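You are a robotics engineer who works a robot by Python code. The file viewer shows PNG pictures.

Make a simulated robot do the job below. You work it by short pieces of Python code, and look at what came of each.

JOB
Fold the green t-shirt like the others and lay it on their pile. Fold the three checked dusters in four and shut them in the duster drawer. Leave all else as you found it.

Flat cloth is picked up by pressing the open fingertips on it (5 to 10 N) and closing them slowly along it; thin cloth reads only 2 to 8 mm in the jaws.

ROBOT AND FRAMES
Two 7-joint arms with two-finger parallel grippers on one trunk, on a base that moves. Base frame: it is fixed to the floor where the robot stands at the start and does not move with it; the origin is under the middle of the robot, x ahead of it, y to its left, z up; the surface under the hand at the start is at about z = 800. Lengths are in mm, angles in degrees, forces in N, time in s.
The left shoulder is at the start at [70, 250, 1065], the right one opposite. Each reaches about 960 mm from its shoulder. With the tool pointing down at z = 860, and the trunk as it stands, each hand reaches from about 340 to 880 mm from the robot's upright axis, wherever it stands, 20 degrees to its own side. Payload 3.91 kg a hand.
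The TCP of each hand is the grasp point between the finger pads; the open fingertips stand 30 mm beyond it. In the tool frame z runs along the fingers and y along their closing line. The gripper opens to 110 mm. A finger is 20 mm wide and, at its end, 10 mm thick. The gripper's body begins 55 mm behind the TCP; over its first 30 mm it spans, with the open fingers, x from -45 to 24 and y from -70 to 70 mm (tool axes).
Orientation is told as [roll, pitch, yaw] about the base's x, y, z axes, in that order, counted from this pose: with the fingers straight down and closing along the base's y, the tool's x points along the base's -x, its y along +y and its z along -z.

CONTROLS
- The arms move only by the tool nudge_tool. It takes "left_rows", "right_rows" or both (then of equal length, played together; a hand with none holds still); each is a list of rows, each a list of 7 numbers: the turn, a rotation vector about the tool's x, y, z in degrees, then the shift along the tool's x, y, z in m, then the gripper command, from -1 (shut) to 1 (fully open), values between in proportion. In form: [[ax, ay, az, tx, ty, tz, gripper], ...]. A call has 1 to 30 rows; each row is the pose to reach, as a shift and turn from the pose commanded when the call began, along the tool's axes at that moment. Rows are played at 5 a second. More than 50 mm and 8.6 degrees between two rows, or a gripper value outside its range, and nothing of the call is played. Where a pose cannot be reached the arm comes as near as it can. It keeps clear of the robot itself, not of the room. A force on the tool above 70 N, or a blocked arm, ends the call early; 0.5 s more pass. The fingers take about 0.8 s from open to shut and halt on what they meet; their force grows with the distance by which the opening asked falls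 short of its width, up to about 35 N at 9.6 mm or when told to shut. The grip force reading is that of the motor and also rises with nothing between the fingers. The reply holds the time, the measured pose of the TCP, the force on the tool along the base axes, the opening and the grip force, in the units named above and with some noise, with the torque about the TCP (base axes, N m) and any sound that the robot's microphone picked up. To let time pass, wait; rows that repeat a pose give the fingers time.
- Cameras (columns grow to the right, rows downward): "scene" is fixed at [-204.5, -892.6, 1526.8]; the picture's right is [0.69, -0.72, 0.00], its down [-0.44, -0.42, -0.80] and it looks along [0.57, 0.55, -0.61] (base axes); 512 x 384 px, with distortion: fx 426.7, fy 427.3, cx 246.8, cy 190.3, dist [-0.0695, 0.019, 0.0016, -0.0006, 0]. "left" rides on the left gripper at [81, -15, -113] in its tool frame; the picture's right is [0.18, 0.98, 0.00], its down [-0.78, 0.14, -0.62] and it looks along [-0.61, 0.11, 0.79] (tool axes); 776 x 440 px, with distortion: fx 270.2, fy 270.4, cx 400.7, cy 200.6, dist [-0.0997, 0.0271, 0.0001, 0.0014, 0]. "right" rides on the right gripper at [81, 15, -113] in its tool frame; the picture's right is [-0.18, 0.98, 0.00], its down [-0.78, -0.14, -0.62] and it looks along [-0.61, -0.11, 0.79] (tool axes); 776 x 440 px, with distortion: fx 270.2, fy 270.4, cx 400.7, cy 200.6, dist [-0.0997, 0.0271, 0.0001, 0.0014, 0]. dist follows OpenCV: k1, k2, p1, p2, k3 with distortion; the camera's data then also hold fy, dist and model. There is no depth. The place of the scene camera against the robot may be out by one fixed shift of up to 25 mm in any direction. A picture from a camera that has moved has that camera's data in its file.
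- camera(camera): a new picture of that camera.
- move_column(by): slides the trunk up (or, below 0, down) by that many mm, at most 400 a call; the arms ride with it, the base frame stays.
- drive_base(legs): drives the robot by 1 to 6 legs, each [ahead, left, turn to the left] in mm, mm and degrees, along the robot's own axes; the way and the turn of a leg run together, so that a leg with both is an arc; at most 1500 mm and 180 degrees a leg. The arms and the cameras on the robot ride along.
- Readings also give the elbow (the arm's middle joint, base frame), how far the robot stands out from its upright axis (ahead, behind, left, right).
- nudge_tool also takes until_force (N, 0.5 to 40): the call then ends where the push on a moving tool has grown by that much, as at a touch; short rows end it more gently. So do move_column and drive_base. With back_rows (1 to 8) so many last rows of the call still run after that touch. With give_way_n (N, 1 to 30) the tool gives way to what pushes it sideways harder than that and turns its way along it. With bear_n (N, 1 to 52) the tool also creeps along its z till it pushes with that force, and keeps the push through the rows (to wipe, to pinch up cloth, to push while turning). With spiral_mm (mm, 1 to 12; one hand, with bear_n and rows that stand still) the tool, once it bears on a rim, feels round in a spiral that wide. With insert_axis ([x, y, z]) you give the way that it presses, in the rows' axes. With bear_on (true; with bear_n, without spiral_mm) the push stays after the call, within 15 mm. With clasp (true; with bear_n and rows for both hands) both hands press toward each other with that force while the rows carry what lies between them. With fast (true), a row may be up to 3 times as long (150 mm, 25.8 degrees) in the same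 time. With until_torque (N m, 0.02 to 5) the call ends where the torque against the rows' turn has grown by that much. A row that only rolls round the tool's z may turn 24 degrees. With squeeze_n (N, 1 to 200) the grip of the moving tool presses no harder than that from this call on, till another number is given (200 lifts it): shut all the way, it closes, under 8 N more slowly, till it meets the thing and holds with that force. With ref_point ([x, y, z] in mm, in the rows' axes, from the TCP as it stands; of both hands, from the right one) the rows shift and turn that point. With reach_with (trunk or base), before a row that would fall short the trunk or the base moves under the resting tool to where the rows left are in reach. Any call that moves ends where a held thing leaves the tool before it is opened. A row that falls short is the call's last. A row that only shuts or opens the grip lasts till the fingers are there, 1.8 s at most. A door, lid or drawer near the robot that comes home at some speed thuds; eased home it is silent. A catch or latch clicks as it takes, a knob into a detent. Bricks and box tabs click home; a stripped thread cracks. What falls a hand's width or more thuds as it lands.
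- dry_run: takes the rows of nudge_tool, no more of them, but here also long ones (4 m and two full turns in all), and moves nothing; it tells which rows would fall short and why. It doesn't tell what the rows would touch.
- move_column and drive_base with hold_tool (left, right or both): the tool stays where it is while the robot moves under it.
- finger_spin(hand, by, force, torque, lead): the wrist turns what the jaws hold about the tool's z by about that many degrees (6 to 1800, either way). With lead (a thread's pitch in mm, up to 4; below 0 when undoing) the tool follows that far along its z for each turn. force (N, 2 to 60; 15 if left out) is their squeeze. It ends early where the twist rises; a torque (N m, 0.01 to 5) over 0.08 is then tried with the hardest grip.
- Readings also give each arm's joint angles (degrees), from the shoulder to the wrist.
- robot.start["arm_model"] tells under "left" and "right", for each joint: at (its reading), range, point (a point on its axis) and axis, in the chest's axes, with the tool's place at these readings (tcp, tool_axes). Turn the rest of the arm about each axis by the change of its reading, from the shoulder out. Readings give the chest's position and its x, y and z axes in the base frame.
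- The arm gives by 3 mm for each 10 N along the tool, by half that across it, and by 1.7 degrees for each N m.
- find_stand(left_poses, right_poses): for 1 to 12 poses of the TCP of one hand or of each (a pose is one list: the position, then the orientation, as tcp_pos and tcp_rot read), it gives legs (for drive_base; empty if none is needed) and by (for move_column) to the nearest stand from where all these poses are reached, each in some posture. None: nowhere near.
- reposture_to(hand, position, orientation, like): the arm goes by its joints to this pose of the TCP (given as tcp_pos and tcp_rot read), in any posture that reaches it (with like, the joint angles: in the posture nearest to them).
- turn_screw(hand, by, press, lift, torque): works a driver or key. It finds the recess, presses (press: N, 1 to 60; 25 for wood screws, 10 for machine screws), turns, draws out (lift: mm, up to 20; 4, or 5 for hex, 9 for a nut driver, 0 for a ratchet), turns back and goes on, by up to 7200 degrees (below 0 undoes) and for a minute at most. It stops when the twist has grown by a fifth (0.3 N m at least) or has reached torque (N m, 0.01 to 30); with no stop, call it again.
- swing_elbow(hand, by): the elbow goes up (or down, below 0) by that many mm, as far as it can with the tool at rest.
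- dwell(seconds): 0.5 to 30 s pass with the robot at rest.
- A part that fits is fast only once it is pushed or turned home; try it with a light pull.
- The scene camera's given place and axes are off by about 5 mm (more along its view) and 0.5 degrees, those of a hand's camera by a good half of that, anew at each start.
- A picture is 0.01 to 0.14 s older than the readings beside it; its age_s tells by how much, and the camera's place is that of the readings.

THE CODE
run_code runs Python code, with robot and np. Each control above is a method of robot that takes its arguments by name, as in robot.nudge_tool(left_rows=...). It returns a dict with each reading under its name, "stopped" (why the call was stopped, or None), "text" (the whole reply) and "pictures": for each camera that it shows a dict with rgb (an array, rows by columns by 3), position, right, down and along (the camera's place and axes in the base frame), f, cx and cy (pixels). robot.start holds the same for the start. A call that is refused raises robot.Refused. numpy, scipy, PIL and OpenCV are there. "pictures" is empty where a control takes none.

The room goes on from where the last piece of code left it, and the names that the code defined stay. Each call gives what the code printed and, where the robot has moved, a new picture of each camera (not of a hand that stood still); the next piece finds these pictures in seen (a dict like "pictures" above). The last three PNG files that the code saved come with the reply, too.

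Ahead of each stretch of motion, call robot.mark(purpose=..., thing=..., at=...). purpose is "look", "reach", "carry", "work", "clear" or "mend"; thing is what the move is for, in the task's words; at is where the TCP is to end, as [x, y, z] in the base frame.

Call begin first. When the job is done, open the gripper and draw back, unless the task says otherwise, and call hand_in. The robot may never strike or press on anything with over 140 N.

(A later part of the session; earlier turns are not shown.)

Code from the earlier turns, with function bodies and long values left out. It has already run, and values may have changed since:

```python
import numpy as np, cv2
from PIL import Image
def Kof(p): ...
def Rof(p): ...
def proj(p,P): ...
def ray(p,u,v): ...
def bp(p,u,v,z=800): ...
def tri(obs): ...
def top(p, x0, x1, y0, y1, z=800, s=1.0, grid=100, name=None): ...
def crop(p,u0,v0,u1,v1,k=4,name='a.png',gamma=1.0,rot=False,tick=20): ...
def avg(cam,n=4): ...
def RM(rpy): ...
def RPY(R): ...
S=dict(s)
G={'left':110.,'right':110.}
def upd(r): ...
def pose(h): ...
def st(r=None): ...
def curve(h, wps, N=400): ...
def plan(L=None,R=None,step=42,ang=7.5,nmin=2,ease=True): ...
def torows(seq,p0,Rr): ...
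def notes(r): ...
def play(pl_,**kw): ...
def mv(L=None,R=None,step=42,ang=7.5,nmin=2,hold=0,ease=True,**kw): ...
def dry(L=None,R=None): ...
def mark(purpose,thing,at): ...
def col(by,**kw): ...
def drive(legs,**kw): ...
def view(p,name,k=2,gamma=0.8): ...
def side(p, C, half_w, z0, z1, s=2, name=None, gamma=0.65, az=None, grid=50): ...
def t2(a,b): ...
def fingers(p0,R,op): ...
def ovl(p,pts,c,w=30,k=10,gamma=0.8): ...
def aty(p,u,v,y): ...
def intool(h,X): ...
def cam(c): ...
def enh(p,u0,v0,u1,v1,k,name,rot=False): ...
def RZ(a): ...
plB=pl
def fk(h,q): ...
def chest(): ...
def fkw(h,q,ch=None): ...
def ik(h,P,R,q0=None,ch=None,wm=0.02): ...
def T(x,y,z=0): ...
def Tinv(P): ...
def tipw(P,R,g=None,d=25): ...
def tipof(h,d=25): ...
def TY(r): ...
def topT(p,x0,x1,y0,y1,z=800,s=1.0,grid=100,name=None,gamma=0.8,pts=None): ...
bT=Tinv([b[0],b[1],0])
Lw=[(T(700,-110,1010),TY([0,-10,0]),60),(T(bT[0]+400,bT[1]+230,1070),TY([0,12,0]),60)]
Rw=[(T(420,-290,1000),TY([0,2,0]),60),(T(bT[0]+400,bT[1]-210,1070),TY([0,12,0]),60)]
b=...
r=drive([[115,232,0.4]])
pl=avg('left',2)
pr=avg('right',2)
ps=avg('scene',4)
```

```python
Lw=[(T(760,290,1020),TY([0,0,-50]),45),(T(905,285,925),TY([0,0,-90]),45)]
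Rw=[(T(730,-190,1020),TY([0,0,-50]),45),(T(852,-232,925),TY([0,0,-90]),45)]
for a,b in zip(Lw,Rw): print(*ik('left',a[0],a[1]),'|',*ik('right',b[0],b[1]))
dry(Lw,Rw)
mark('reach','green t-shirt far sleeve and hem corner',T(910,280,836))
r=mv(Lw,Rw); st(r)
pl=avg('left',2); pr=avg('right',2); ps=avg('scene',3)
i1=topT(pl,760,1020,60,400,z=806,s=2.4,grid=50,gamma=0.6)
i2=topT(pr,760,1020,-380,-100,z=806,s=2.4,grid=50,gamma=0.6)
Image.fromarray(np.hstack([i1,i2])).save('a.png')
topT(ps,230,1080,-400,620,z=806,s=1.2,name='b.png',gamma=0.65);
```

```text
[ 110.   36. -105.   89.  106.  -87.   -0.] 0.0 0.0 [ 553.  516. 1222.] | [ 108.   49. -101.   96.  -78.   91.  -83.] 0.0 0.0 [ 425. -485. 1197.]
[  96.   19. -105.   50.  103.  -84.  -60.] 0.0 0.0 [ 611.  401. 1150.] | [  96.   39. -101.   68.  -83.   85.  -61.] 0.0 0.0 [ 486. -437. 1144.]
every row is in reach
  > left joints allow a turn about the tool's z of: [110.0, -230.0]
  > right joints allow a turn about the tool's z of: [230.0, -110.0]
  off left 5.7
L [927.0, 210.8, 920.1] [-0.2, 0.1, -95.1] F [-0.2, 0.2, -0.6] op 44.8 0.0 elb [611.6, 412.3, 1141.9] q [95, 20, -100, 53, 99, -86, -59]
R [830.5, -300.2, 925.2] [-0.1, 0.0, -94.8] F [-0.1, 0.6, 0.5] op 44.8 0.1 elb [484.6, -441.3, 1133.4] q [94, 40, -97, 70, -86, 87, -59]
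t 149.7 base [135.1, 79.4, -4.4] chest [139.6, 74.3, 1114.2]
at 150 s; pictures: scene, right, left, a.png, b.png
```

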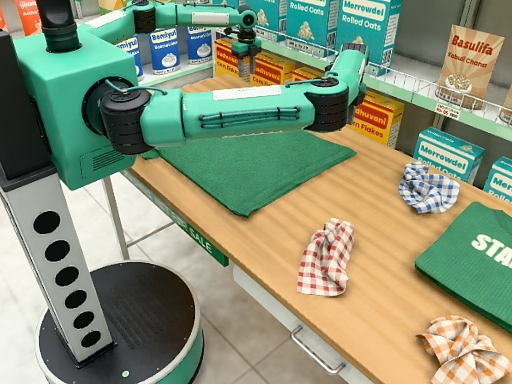

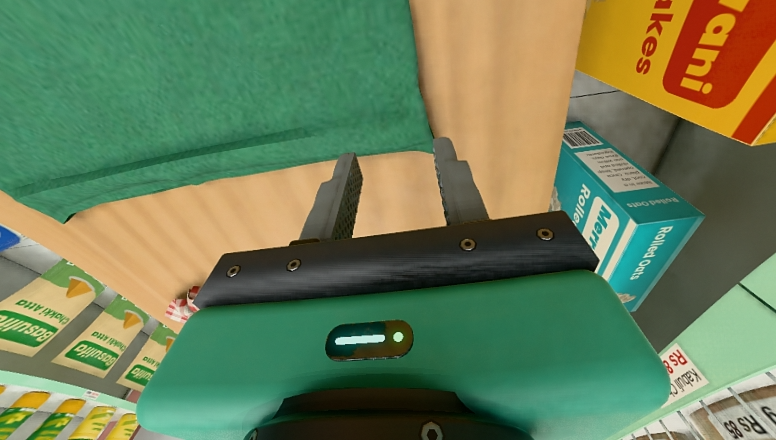

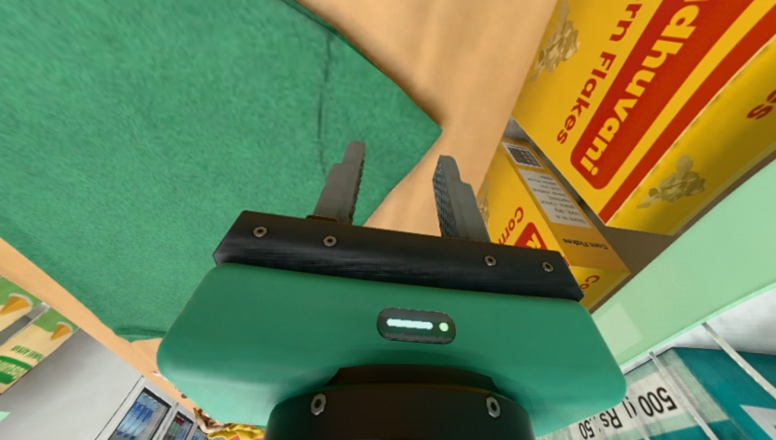

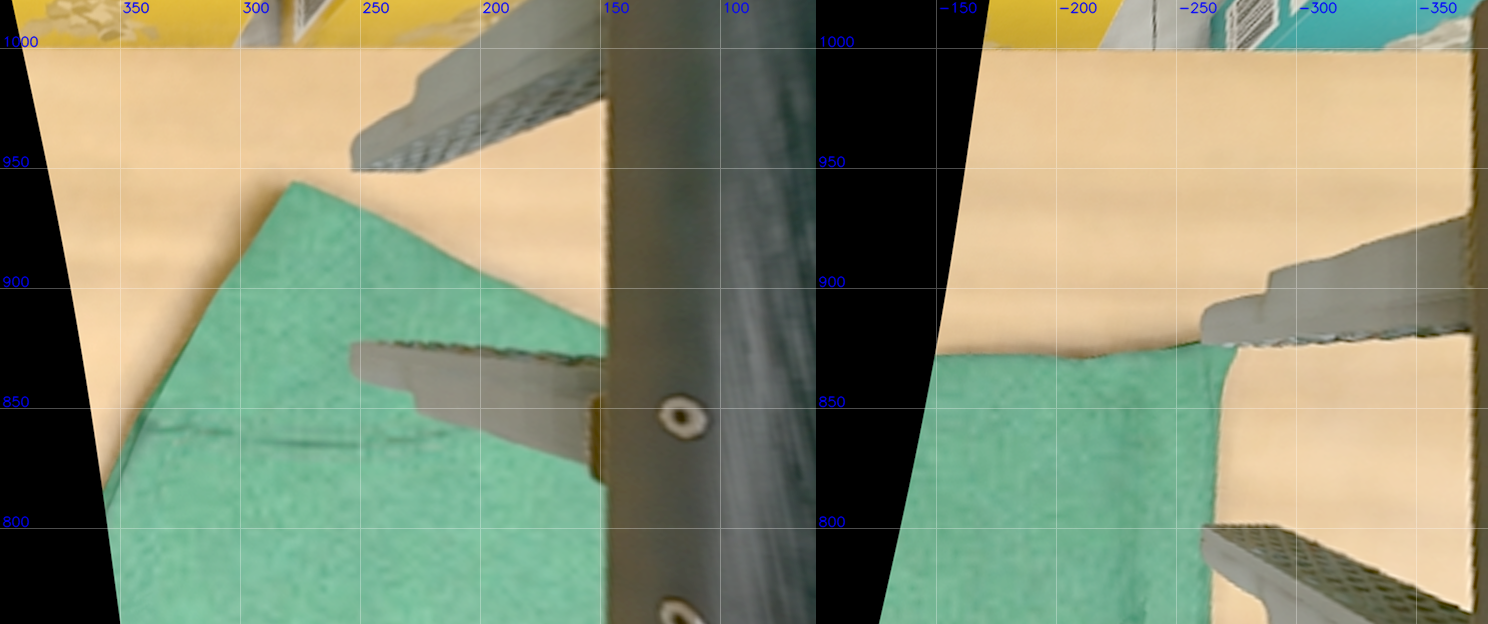

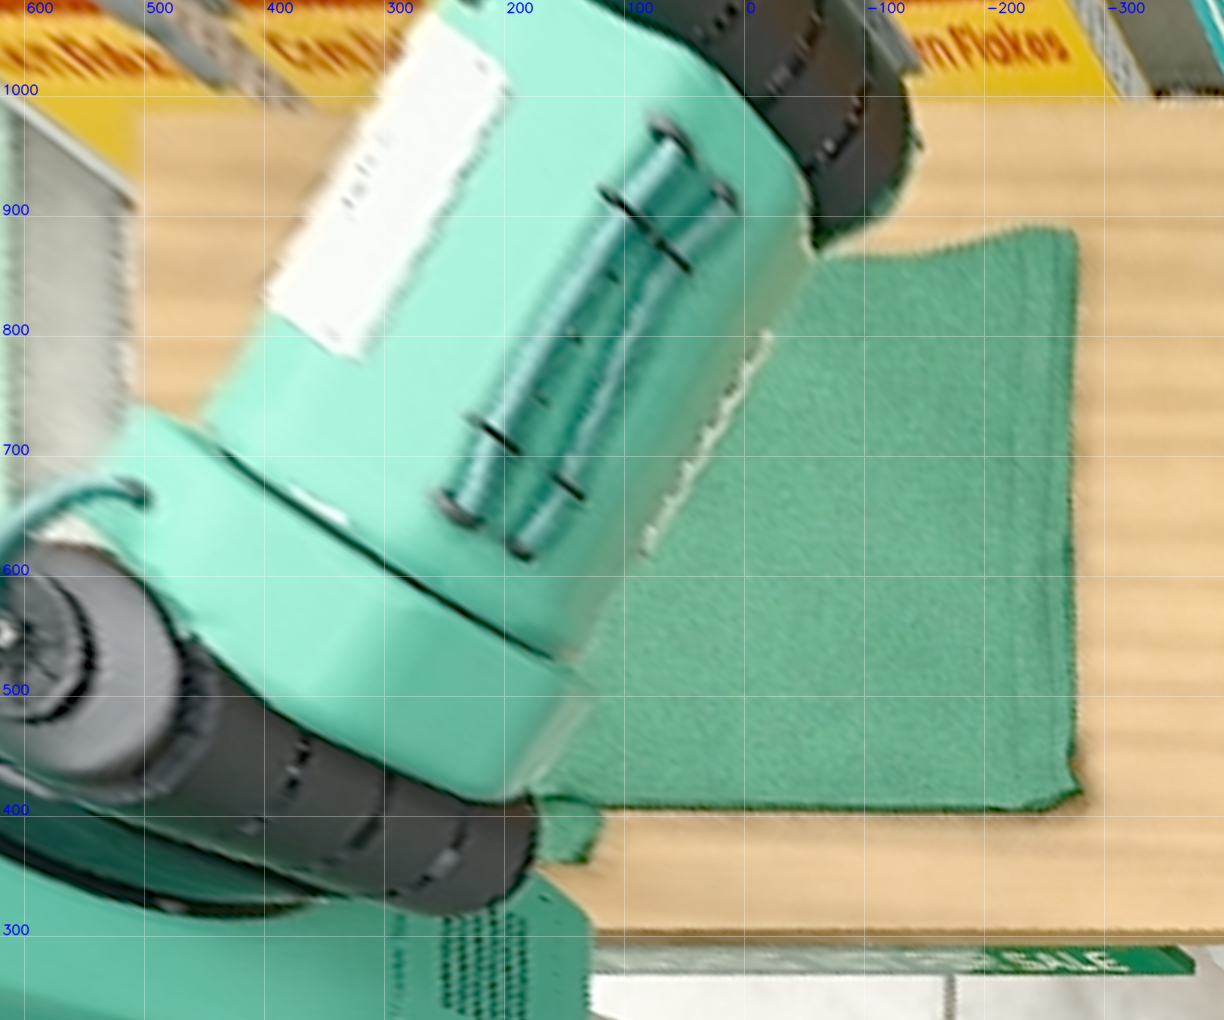

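```python
pl=avg('left',4)
enh(pl,270,0,470,230,5,'a.png',rot=True)
enh(pr,280,20,480,200,5,'b.png',rot=True)
```

```text
at 150 s; pictures: a.png, b.png
```

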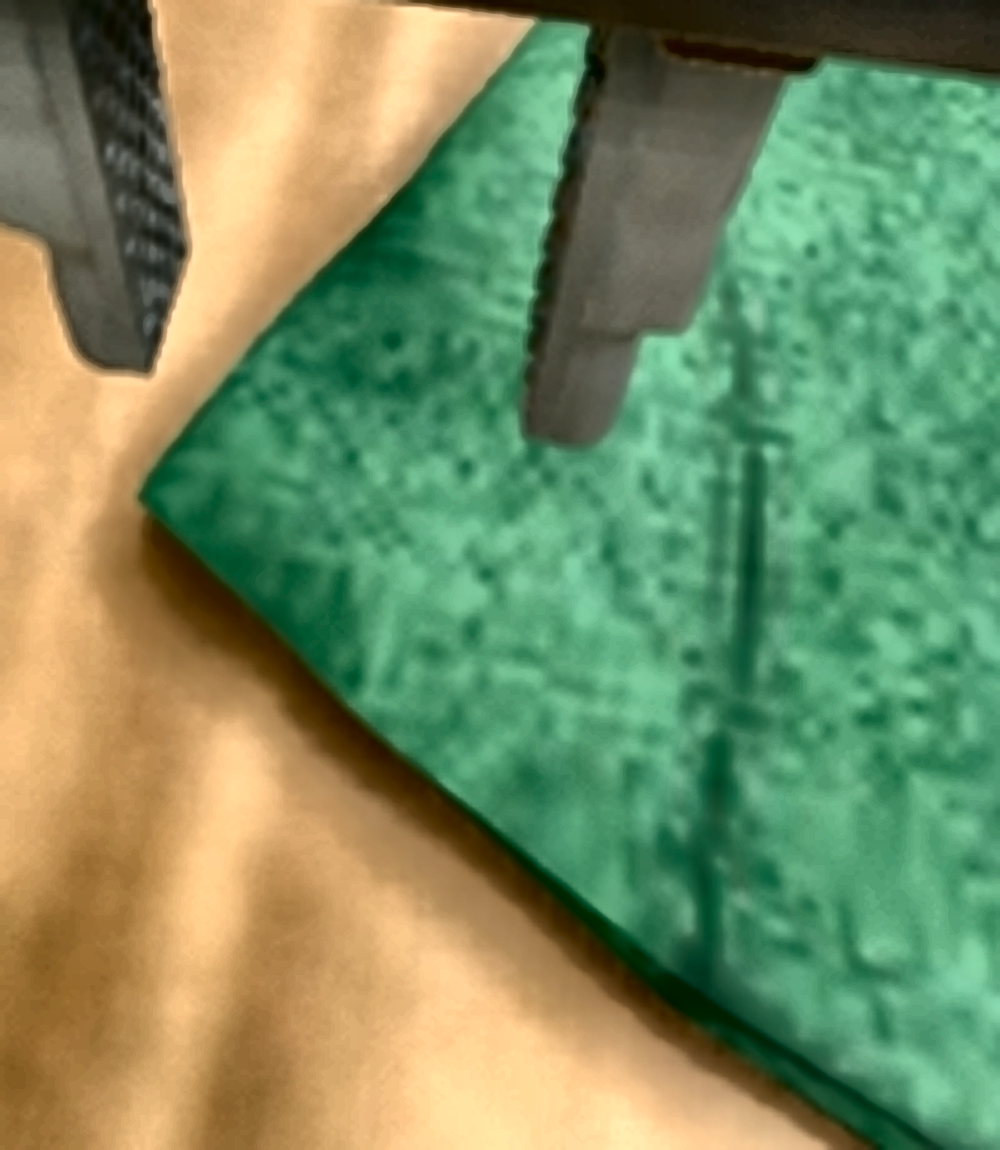

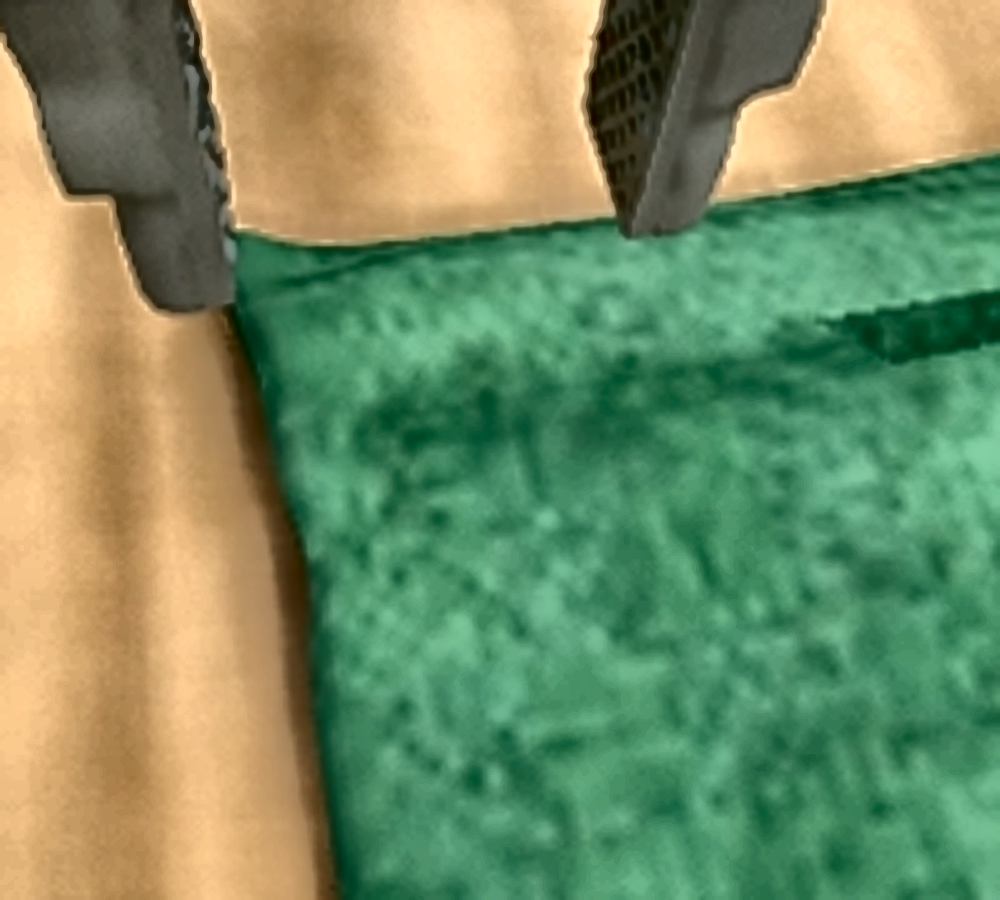

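```python
def still(hs,n,**kw):
    r=upd(robot.nudge_tool(**{h+'_rows':[[0,0,0,0,0,0,float(np.clip(G[h]/55-1,-1,1))]]*n for h in hs},**kw)); notes(r)
    if r['stopped']: print('STOPPED',r['stopped'])
    return r
def stT():
    for h in('left','right'): print(h[0].upper(),'T',Tinv(pose(h)[0]).round(1),S[h+'_tcp_rot'],'F',S[h+'_ft_force'],'op',S[h+'_opening'],S[h+'_finger_force'],'q',np.round(S[h+'_joint angles']).astype(int).tolist())
mark('reach','green t-shirt far sleeve and hem corner',T(922,272,836))
r=mv([(T(922,272,850),TY([0,0,-90]),50)],[(T(849,-246,845),TY([0,0,-90]),34)],step=30); stT()
r=still(['left','right'],5,bear_n=7); stT()
```

```text
> left joints allow a turn about the tool's z of: [110.0, -230.0]
  > right joints allow a turn about the tool's z of: [230.0, -110.0]
L T [921.1 273.4 853.3] [-0.1, 0.0, -94.7] F [-0.2, 0.4, 0.2] op 49.8 0.0 q [89, 16, -101, 44, 98, -81, -62]
R T [ 848.3 -247.3  844.2] [0.1, -0.2, -94.7] F [0.5, -0.8, 0.7] op 32.6 0.1 q [88, 41, -99, 70, -88, 80, -60]
  > left joints allow a turn about the tool's z of: [110.0, -230.0]
  > right joints allow a turn about the tool's z of: [230.0, -110.0]
L T [921.6 272.4 838.5] [-0.1, 0.0, -94.7] F [-0.1, 0.2, -0.6] op 50.2 0.0 q [87, 15, -101, 43, 97, -80, -62]
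R T [ 848.3 -247.9  831.9] [0.1, -0.1, -94.7] F [1.1, -0.5, 5.0] op 33.9 0.2 q [87, 40, -100, 69, -88, 79, -61]
at 153 s; pictures: scene, right, left
```

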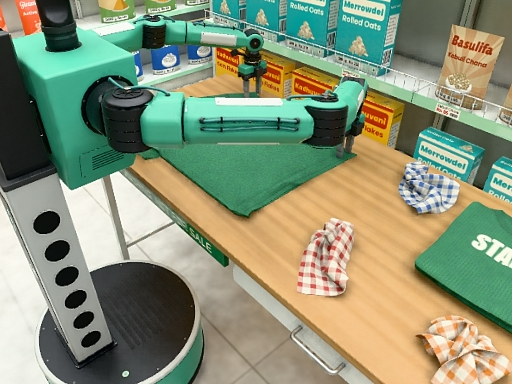

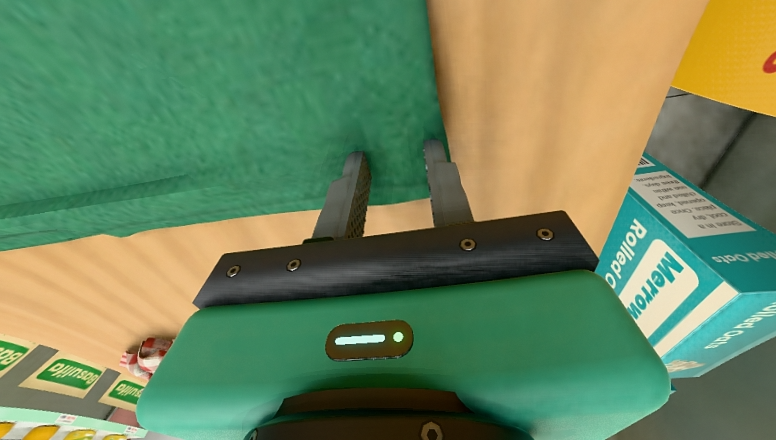

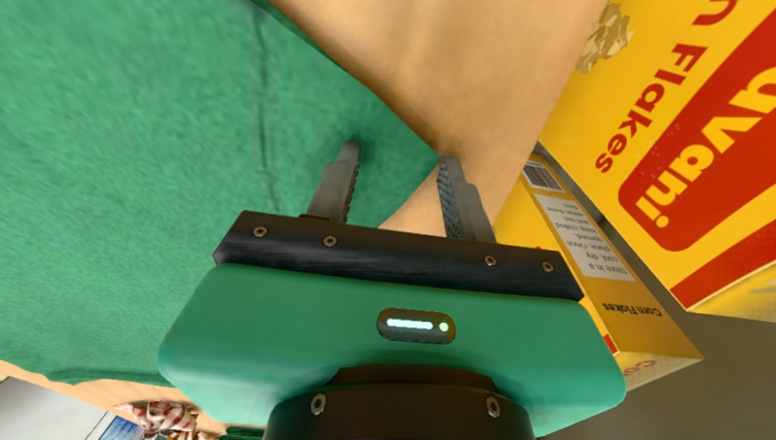

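```python
def pinch(shifts,n0=4,n1=6,F=7,hold=2,gend=0):
    # shifts: hand -> base-frame shift of the TCP while the jaws close
    a={}
    for h,d in shifts.items():
        p0,R=pose(h); dt=R.T@np.array(d,float)/1000; g0=G[h]
        rows=[[0,0,0,0,0,0,g0/55-1]]*n0
        for i in range(1,n1+1):
            f=i/n1; rows.append([0,0,0,float(dt[0]*f),float(dt[1]*f),0,float((g0+(gend-g0)*f)/55-1)])
        rows+=[rows[-1]]*hold; a[h+'_rows']=rows; G[h]=gend
    r=upd(robot.nudge_tool(**a,bear_n=F)); notes(r)
    if r['stopped']: print('STOPPED',r['stopped'])
    return r
mark('work','green t-shirt: pinch the far side',T(908,272,833))
r=pinch({'left':T(-14,0),'right':T(-8,0)},n0=4); stT()
```

```text
> left joints allow a turn about the tool's z of: [110.0, -230.0]
  > right joints allow a turn about the tool's z of: [230.0, -110.0]
L T [908.6 271.7 834.1] [0.5, -0.3, -94.8] F [1.9, 0.3, 5.1] op 5.3 35.3 q [87, 18, -101, 50, 96, -79, -59]
R T [ 839.3 -247.3  833.2] [0.2, 0.1, -94.7] F [1.8, 0.6, 6.2] op 1.9 30.6 q [87, 42, -100, 72, -88, 78, -60]
at 156 s; pictures: scene, right, left
```

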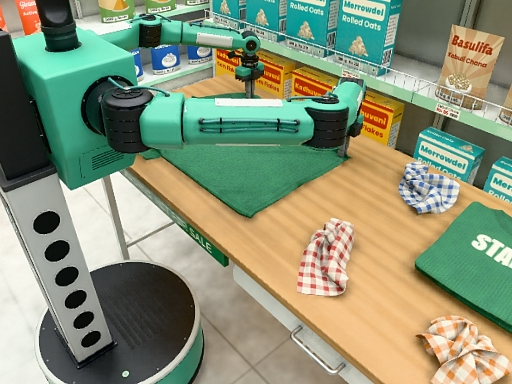

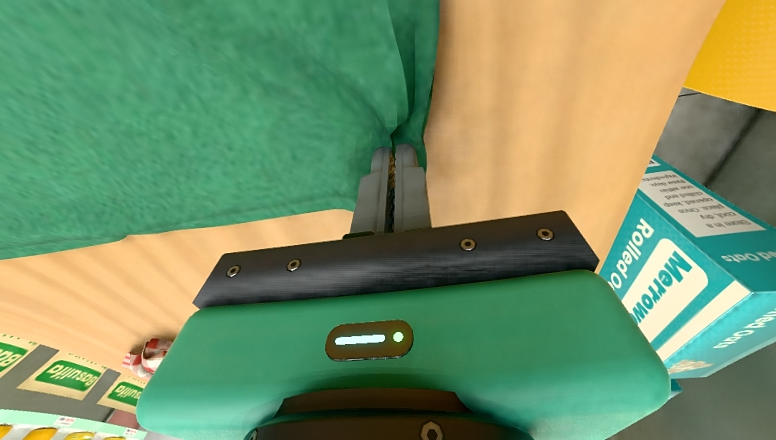

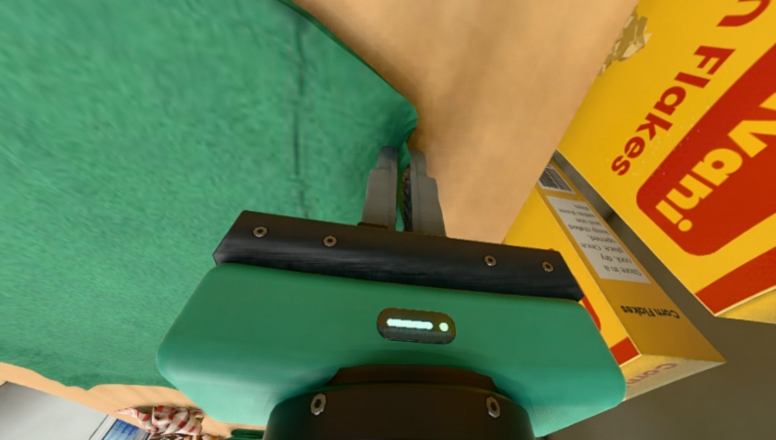

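```python
Rv=TY([0,0,-90])
Lw=[(T(893,274,880),Rv),(T(845,276,935),Rv),(T(778,276,952),Rv)]
Rw=[(T(832,-249,856),Rv),(T(810,-251,882),Rv),(T(776,-251,893),Rv)]
mark('work','green t-shirt: fold the far side in',T(655,274,850))
r=mv(Lw,Rw,step=26); stT()
```

```text
> left joints allow a turn about the tool's z of: [130.0, -210.0]
  > right joints allow a turn about the tool's z of: [220.0, -120.0]
  off right 5.5
L T [778.1 274.8 949.1] [-0.6, 0.0, -94.8] F [0.1, -0.1, 0.7] op 5.3 35.1 q [99, 35, -100, 88, 98, -86, -38]
R T [ 776.3 -249.9  887.6] [-0.1, 0.2, -94.9] F [0.3, 0.4, -1.3] op 2.0 30.4 q [92, 51, -98, 88, -88, 84, -52]
at 158 s; pictures: scene, right, left
```

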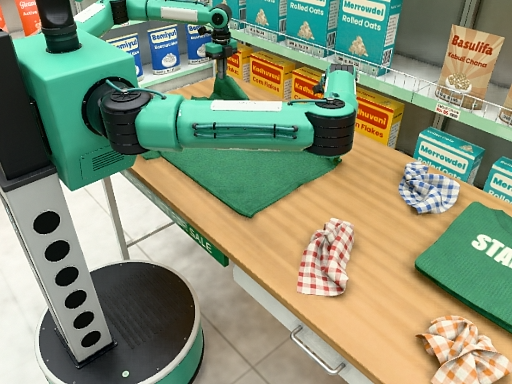

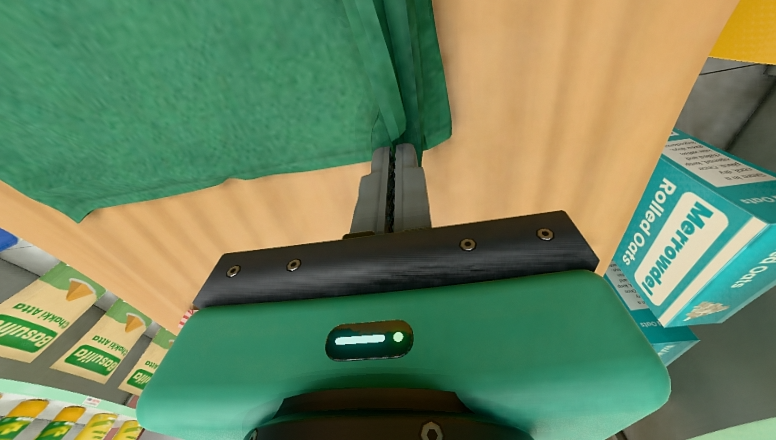

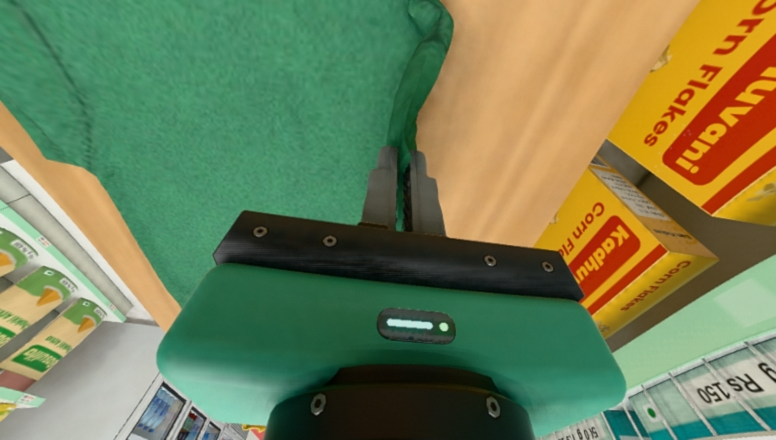

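```python
pr=avg('right',2); pl=avg('left',2); ps=avg('scene',2)
enh(pr,280,0,500,220,5,'a.png',rot=True)
i1=topT(pl,600,920,60,420,z=806,s=2.2,grid=50,gamma=0.6)
i2=topT(pr,600,920,-350,-100,z=806,s=2.2,grid=50,gamma=0.6)
Image.fromarray(np.hstack([i1,i2])).save('b.png')
```

```text
at 159 s; pictures: a.png, b.png
```

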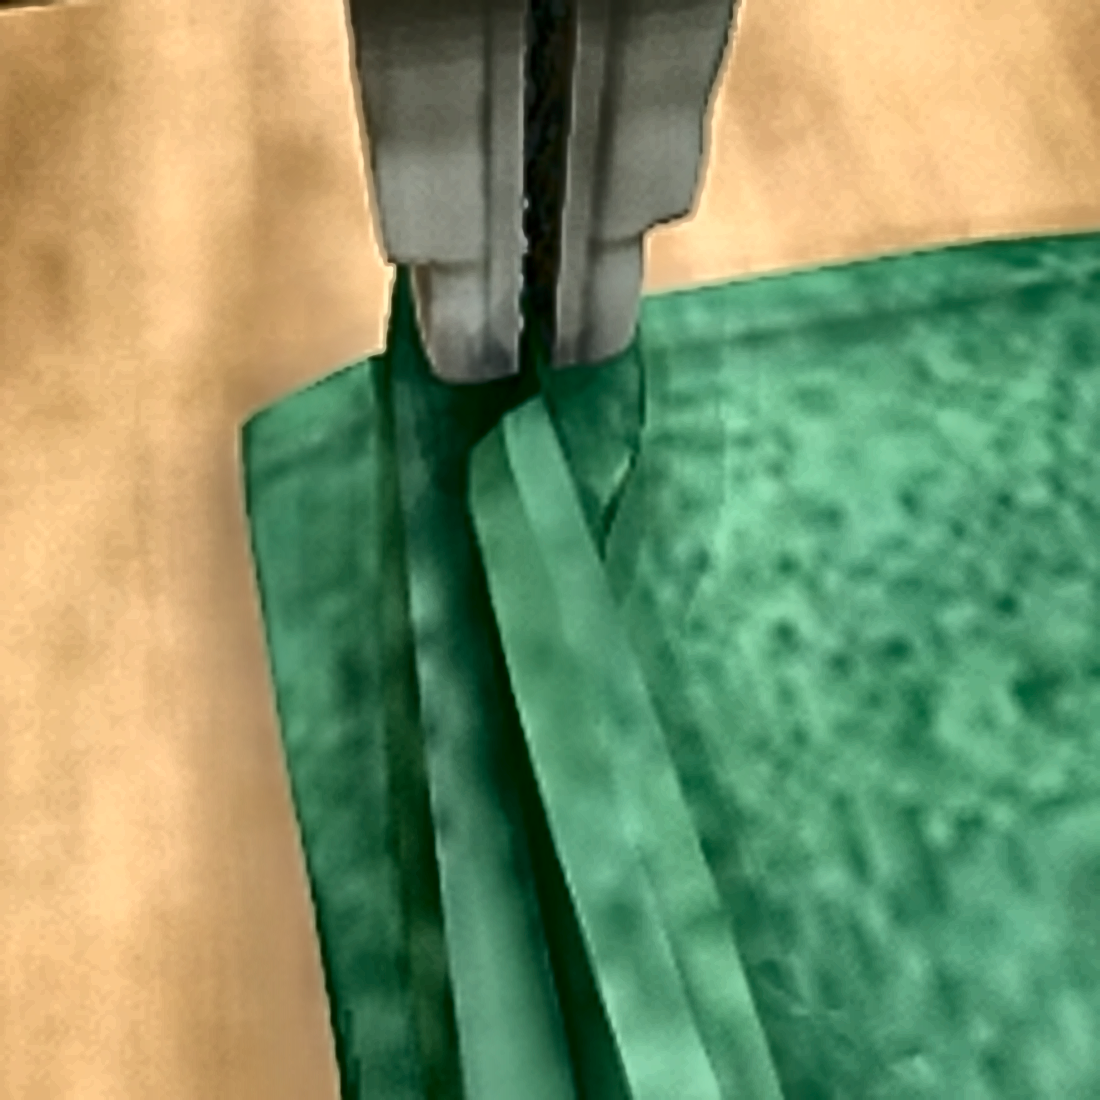

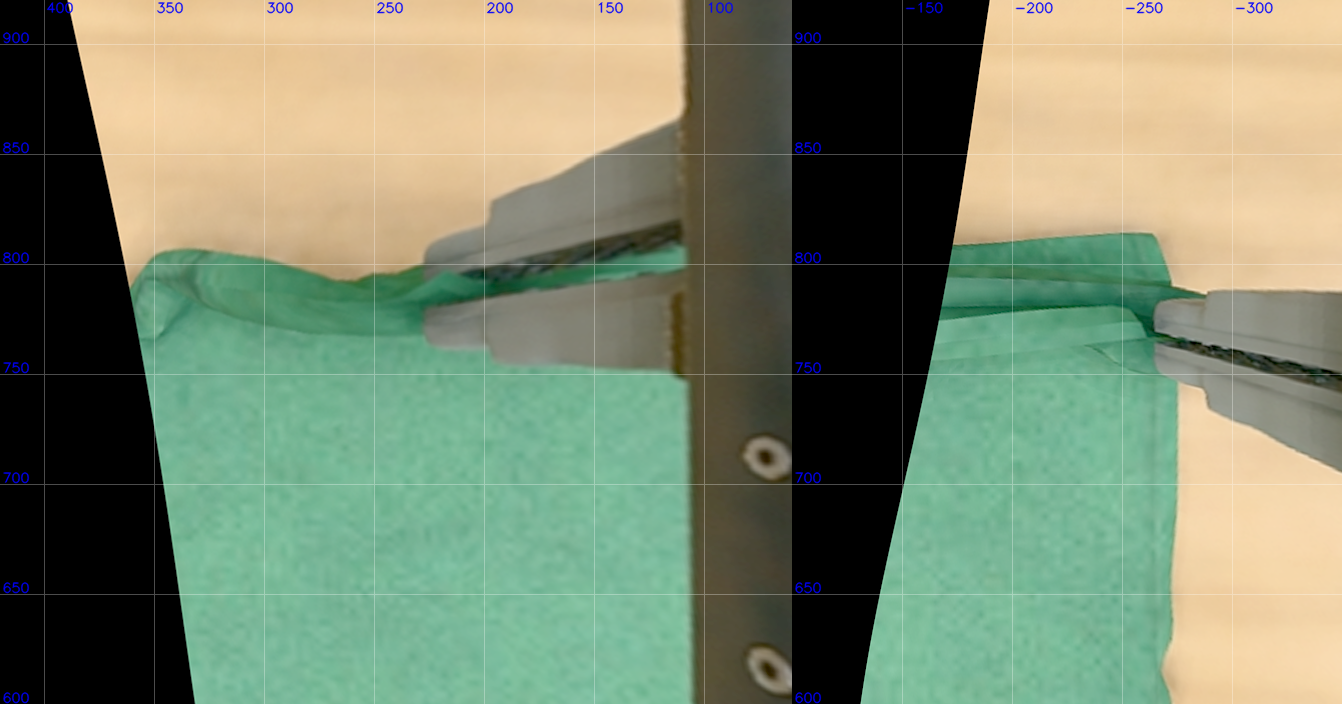

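```python
Lw=[(T(725,276,935),Rv),(T(682,275,892),Rv),(T(664,273,856),Rv)]
Rw=[(T(732,-251,886),Rv),(T(696,-250,868),Rv),(T(676,-248,849),Rv)]
r=mv(Lw,Rw,step=26); stT()
pr=avg('right',2); pl=avg('left',2); ps=avg('scene',2)
i1=topT(pl,560,880,60,440,z=810,s=2.2,grid=50,gamma=0.6)
i2=topT(pr,560,880,-350,-100,z=810,s=2.2,grid=50,gamma=0.6)
Image.fromarray(np.hstack([i1,i2])).save('a.png')
```

```text
> left joints allow a turn about the tool's z of: [140.0, -190.0]
  > right joints allow a turn about the tool's z of: [210.0, -130.0]
L T [664.4 273.7 855.7] [-0.2, 0.3, -94.6] F [0.8, -0.1, -0.2] op 5.3 35.2 q [93, 43, -104, 110, 88, -78, -23]
R T [ 676.9 -247.8  850.4] [-0.2, -0.3, -94.7] F [0.2, 0.1, 0.3] op 2.0 30.7 q [91, 61, -101, 108, -93, 80, -42]
at 161 s; pictures: scene, right, left, a.png
```

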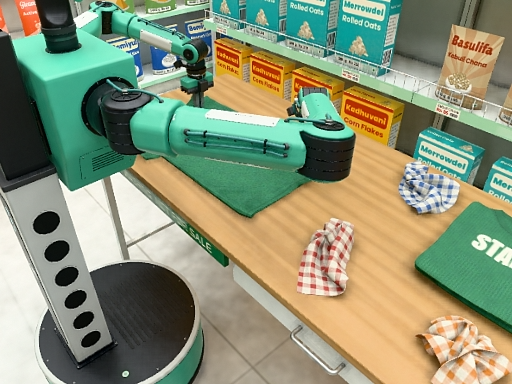

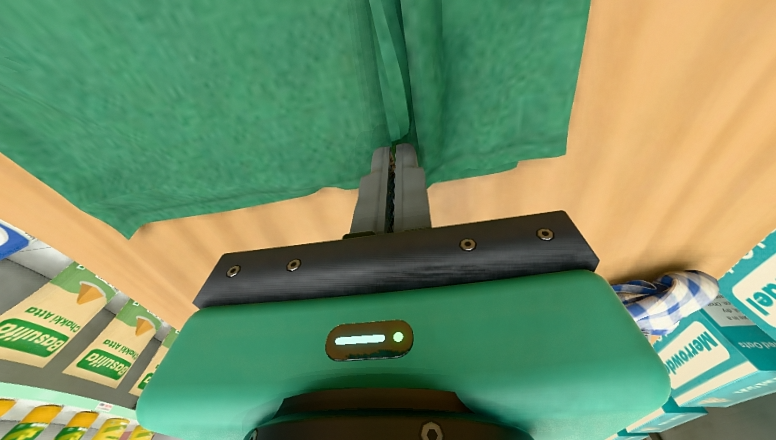

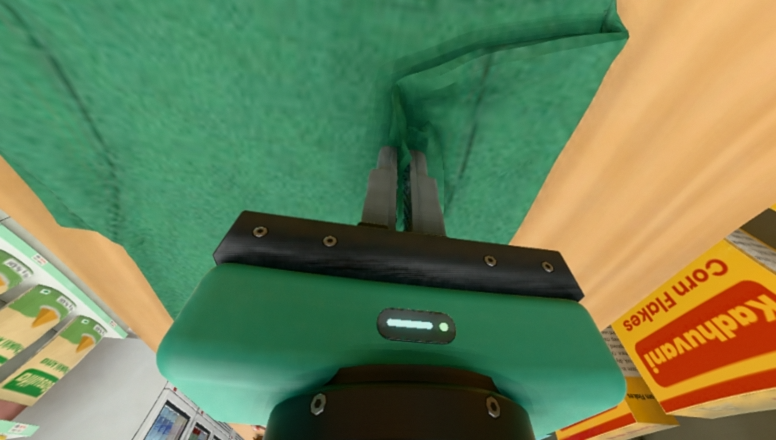

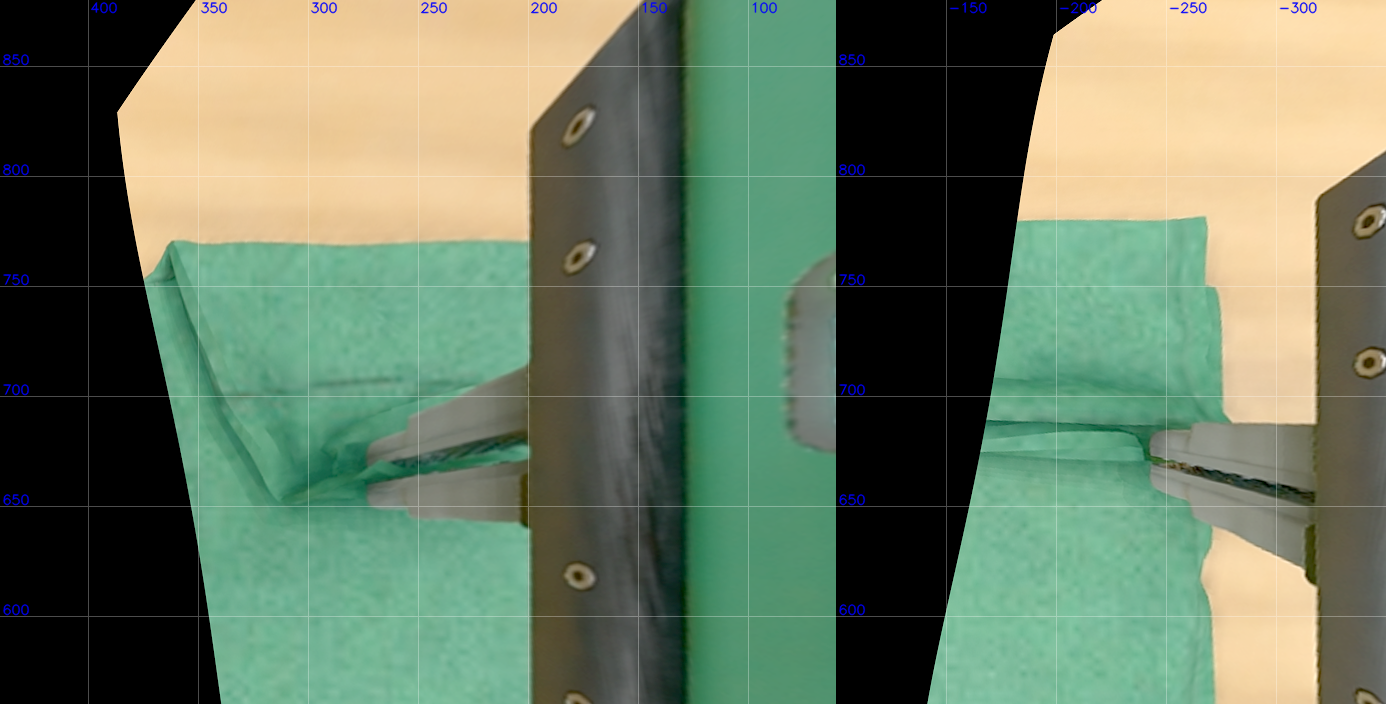

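```python
def seq(L=None,R=None,**kw):
    # explicit rows: lists of (pos, rpy, opening)
    return play({h:[(np.array(p,float),RM(r_) if np.ndim(r_)==1 else r_,g) for p,r_,g in w] for h,w in(('left',L),('right',R)) if w is not None},**kw)
mark('clear','green t-shirt',T(630,273,900))
r=seq([(T(663,273,849),Rv,0),(T(655,273,849),Rv,24),(T(648,273,850),Rv,38),(T(642,273,856),Rv,40),(T(630,273,880),Rv,40),(T(610,273,915),Rv,42)],
      [(T(672,-248,844),Rv,0),(T(664,-248,844),Rv,24),(T(657,-248,845),Rv,38),(T(651,-248,852),Rv,40),(T(638,-248,878),Rv,40),(T(615,-248,915),Rv,40)])
Lw=[(T(520,285,975),Rv,45),(T(440,290,985),Rv,50)]
Rw=[(T(520,-235,970),Rv,40),(T(455,-235,975),Rv,36)]
for a,b in zip(Lw,Rw): print(*ik('left',a[0],a[1]),'|',*ik('right',b[0],b[1]))
dry(Lw,Rw)
```

```text
> left joints allow a turn about the tool's z of: [150.0, -190.0]
  > right joints allow a turn about the tool's z of: [210.0, -130.0]
[ 108.   53. -100.  135.  101.  -85.   -9.] 0.0 0.0 [ 494.  607. 1190.] | [105.  76. -97. 135. -82.  92. -30.] 0.0 0.0 [ 269. -568. 1142.]
[ 114.   54. -101.  144.  108.  -85.   -3.] 10.2 3.6 [ 479.  615. 1210.] | [108.  82. -98. 144. -79.  94. -28.] 3.2 1.1 [ 226. -575. 1136.]
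left hand would fall short: row 4 (row 4: joint 4 at its end (1 is at the shoulder); short by 23.0 mm and 0.0 degrees; the last pose is in reach with the trunk moved by -100.0 mm; with reach_with the robot looks for a place from which the rows are in reach)
right hand would fall short: row 4 (row 4: joint 4 at its end (1 is at the shoulder); short by 8.0 mm and 0.0 degrees; the last pose is in reach with the trunk moved by -50.0 mm; with reach_with the robot looks for a place from which the rows are in reach)
at 163 s; pictures: scene, right, left
```

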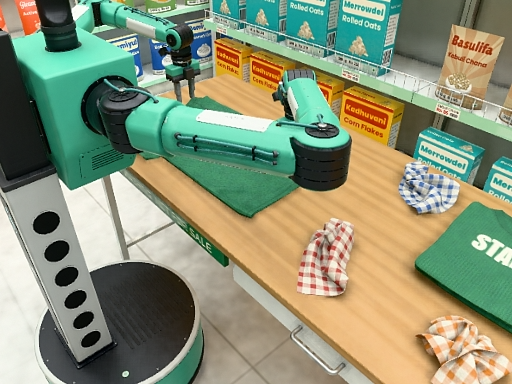

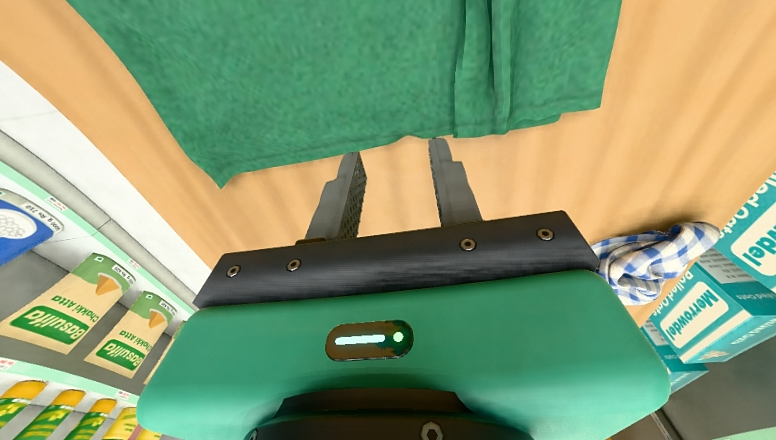

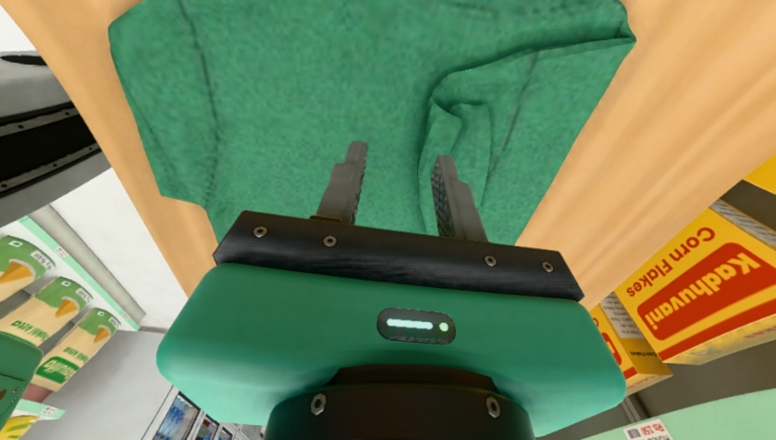

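```python
pr=avg('right',2); pl=avg('left',3)
i1=topT(pl,280,830,0,440,z=808,s=2,grid=50,gamma=0.55)
i2=topT(pr,280,830,-350,-50,z=808,s=2,grid=50,gamma=0.55)
Image.fromarray(np.hstack([i1,i2])).save('a.png')
enh(pl,80,0,640,260,2.8,'b.png',rot=True)
```

```text
at 163 s; pictures: a.png, b.png
```

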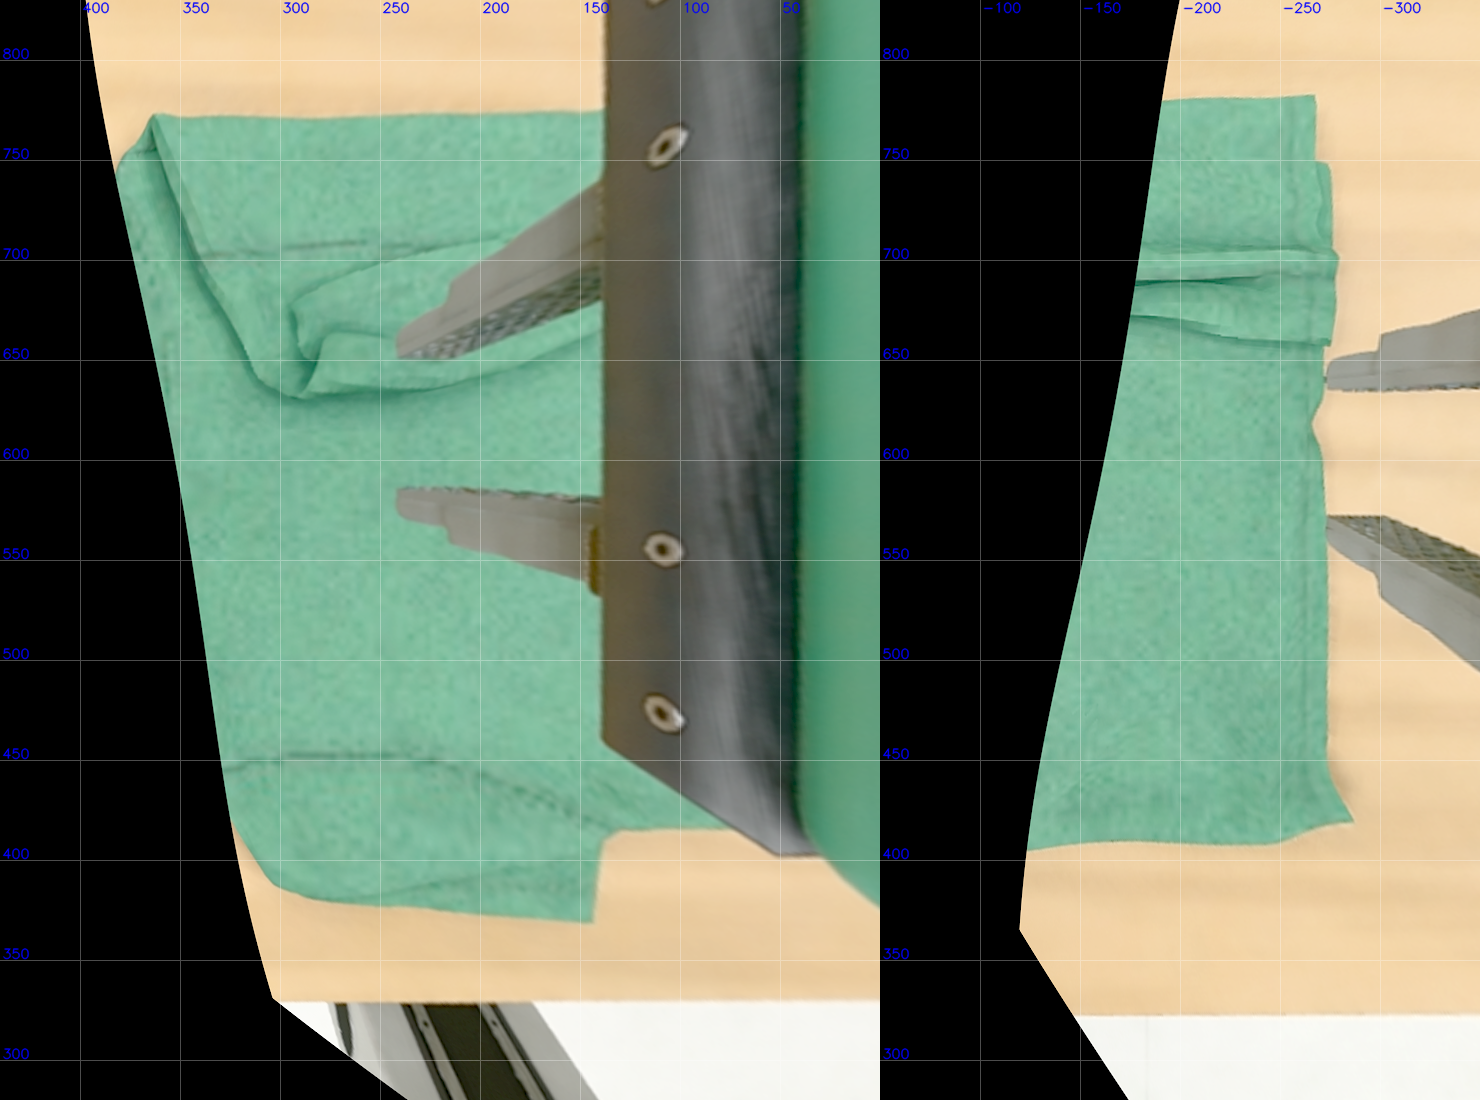

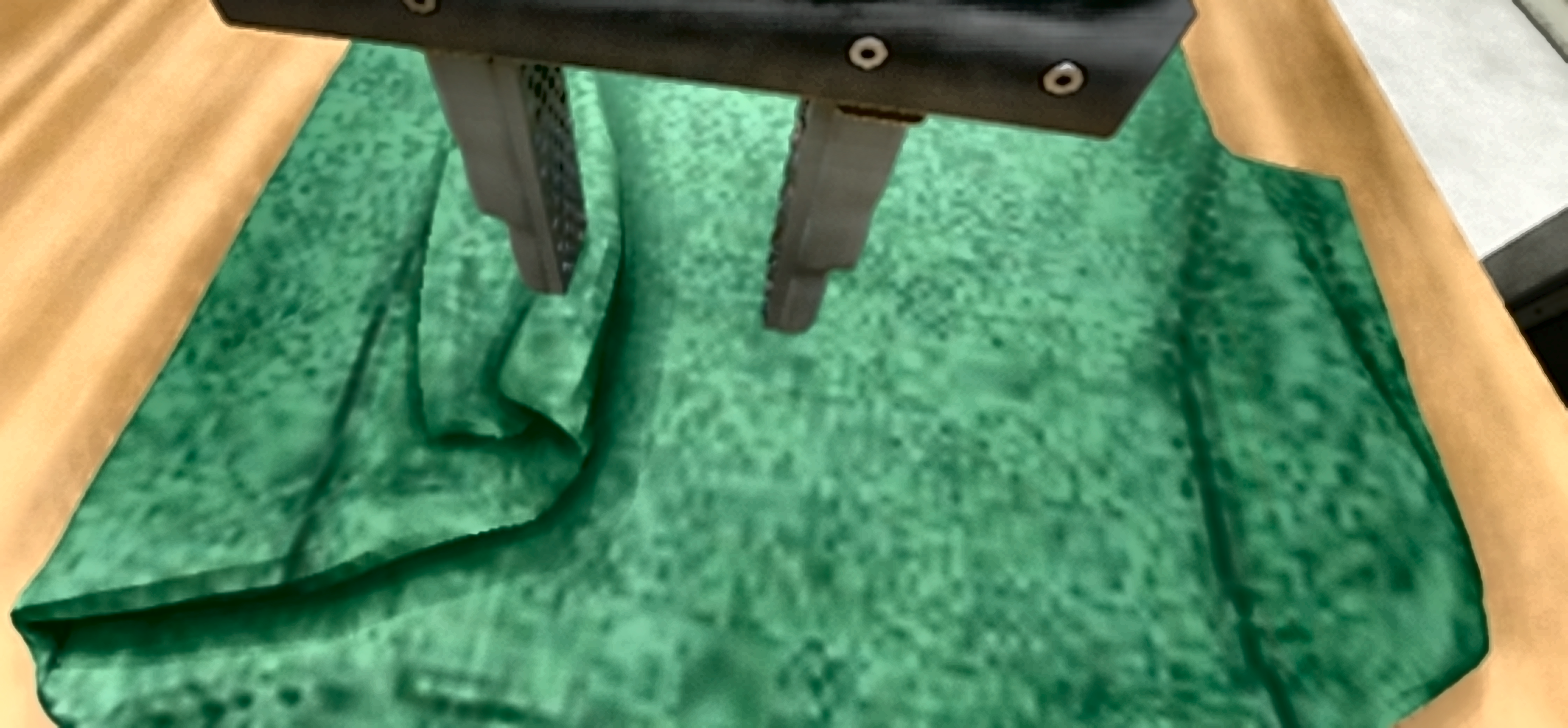

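```python
mark('reach','green t-shirt near sleeve and hem corner',T(394,275,836))
r=drive([[-112,0,0]])
Lw=[(T(440,277,905),Rv,48),(T(396,277,885),Rv,48)]
Rw=[(T(455,-245,905),Rv,36),(T(421,-243,880),Rv,36)]
for a,b in zip(Lw,Rw): print(*ik('left',a[0],a[1]),'|',*ik('right',b[0],b[1]))
dry(Lw,Rw)
r=mv(Lw,Rw,step=30); stT()
pr=avg('right',2); pl=avg('left',2)
i1=topT(pl,300,540,120,380,z=808,s=3,grid=20,gamma=0.55)
i2=topT(pr,300,540,-320,-140,z=806,s=3,grid=20,gamma=0.55)
Image.fromarray(np.hstack([i1,i2])).save('a.png')
```

```text
[  98.   50. -103.  130.   90.  -82.  -11.] 0.0 0.0 [ 403.  601. 1148.] | [ 95.  72. -99. 127. -92.  85. -35.] 0.0 0.0 [ 182. -554. 1125.]
[  95.   51. -104.  137.   85.  -81.   -5.] 0.0 0.0 [ 398.  608. 1134.] | [  91.   75. -100.  133.  -96.   83.  -32.] 0.0 0.0 [ 163. -559. 1115.]
every row is in reach
  > left joints allow a turn about the tool's z of: [160.0, -170.0]
  > right joints allow a turn about the tool's z of: [200.0, -140.0]
L T [397.1 277.2 882.9] [0.1, -0.1, -94.6] F [-0.4, -0.8, 0.2] op 48.0 0.1 q [96, 51, -105, 137, 85, -80, -4]
R T [ 421.4 -244.   879.8] [0.0, 0.0, -94.7] F [0.7, 0.7, -0.3] op 36.1 0.1 q [91, 76, -100, 133, -96, 84, -32]
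at 166 s; pictures: scene, right, left, a.png
```

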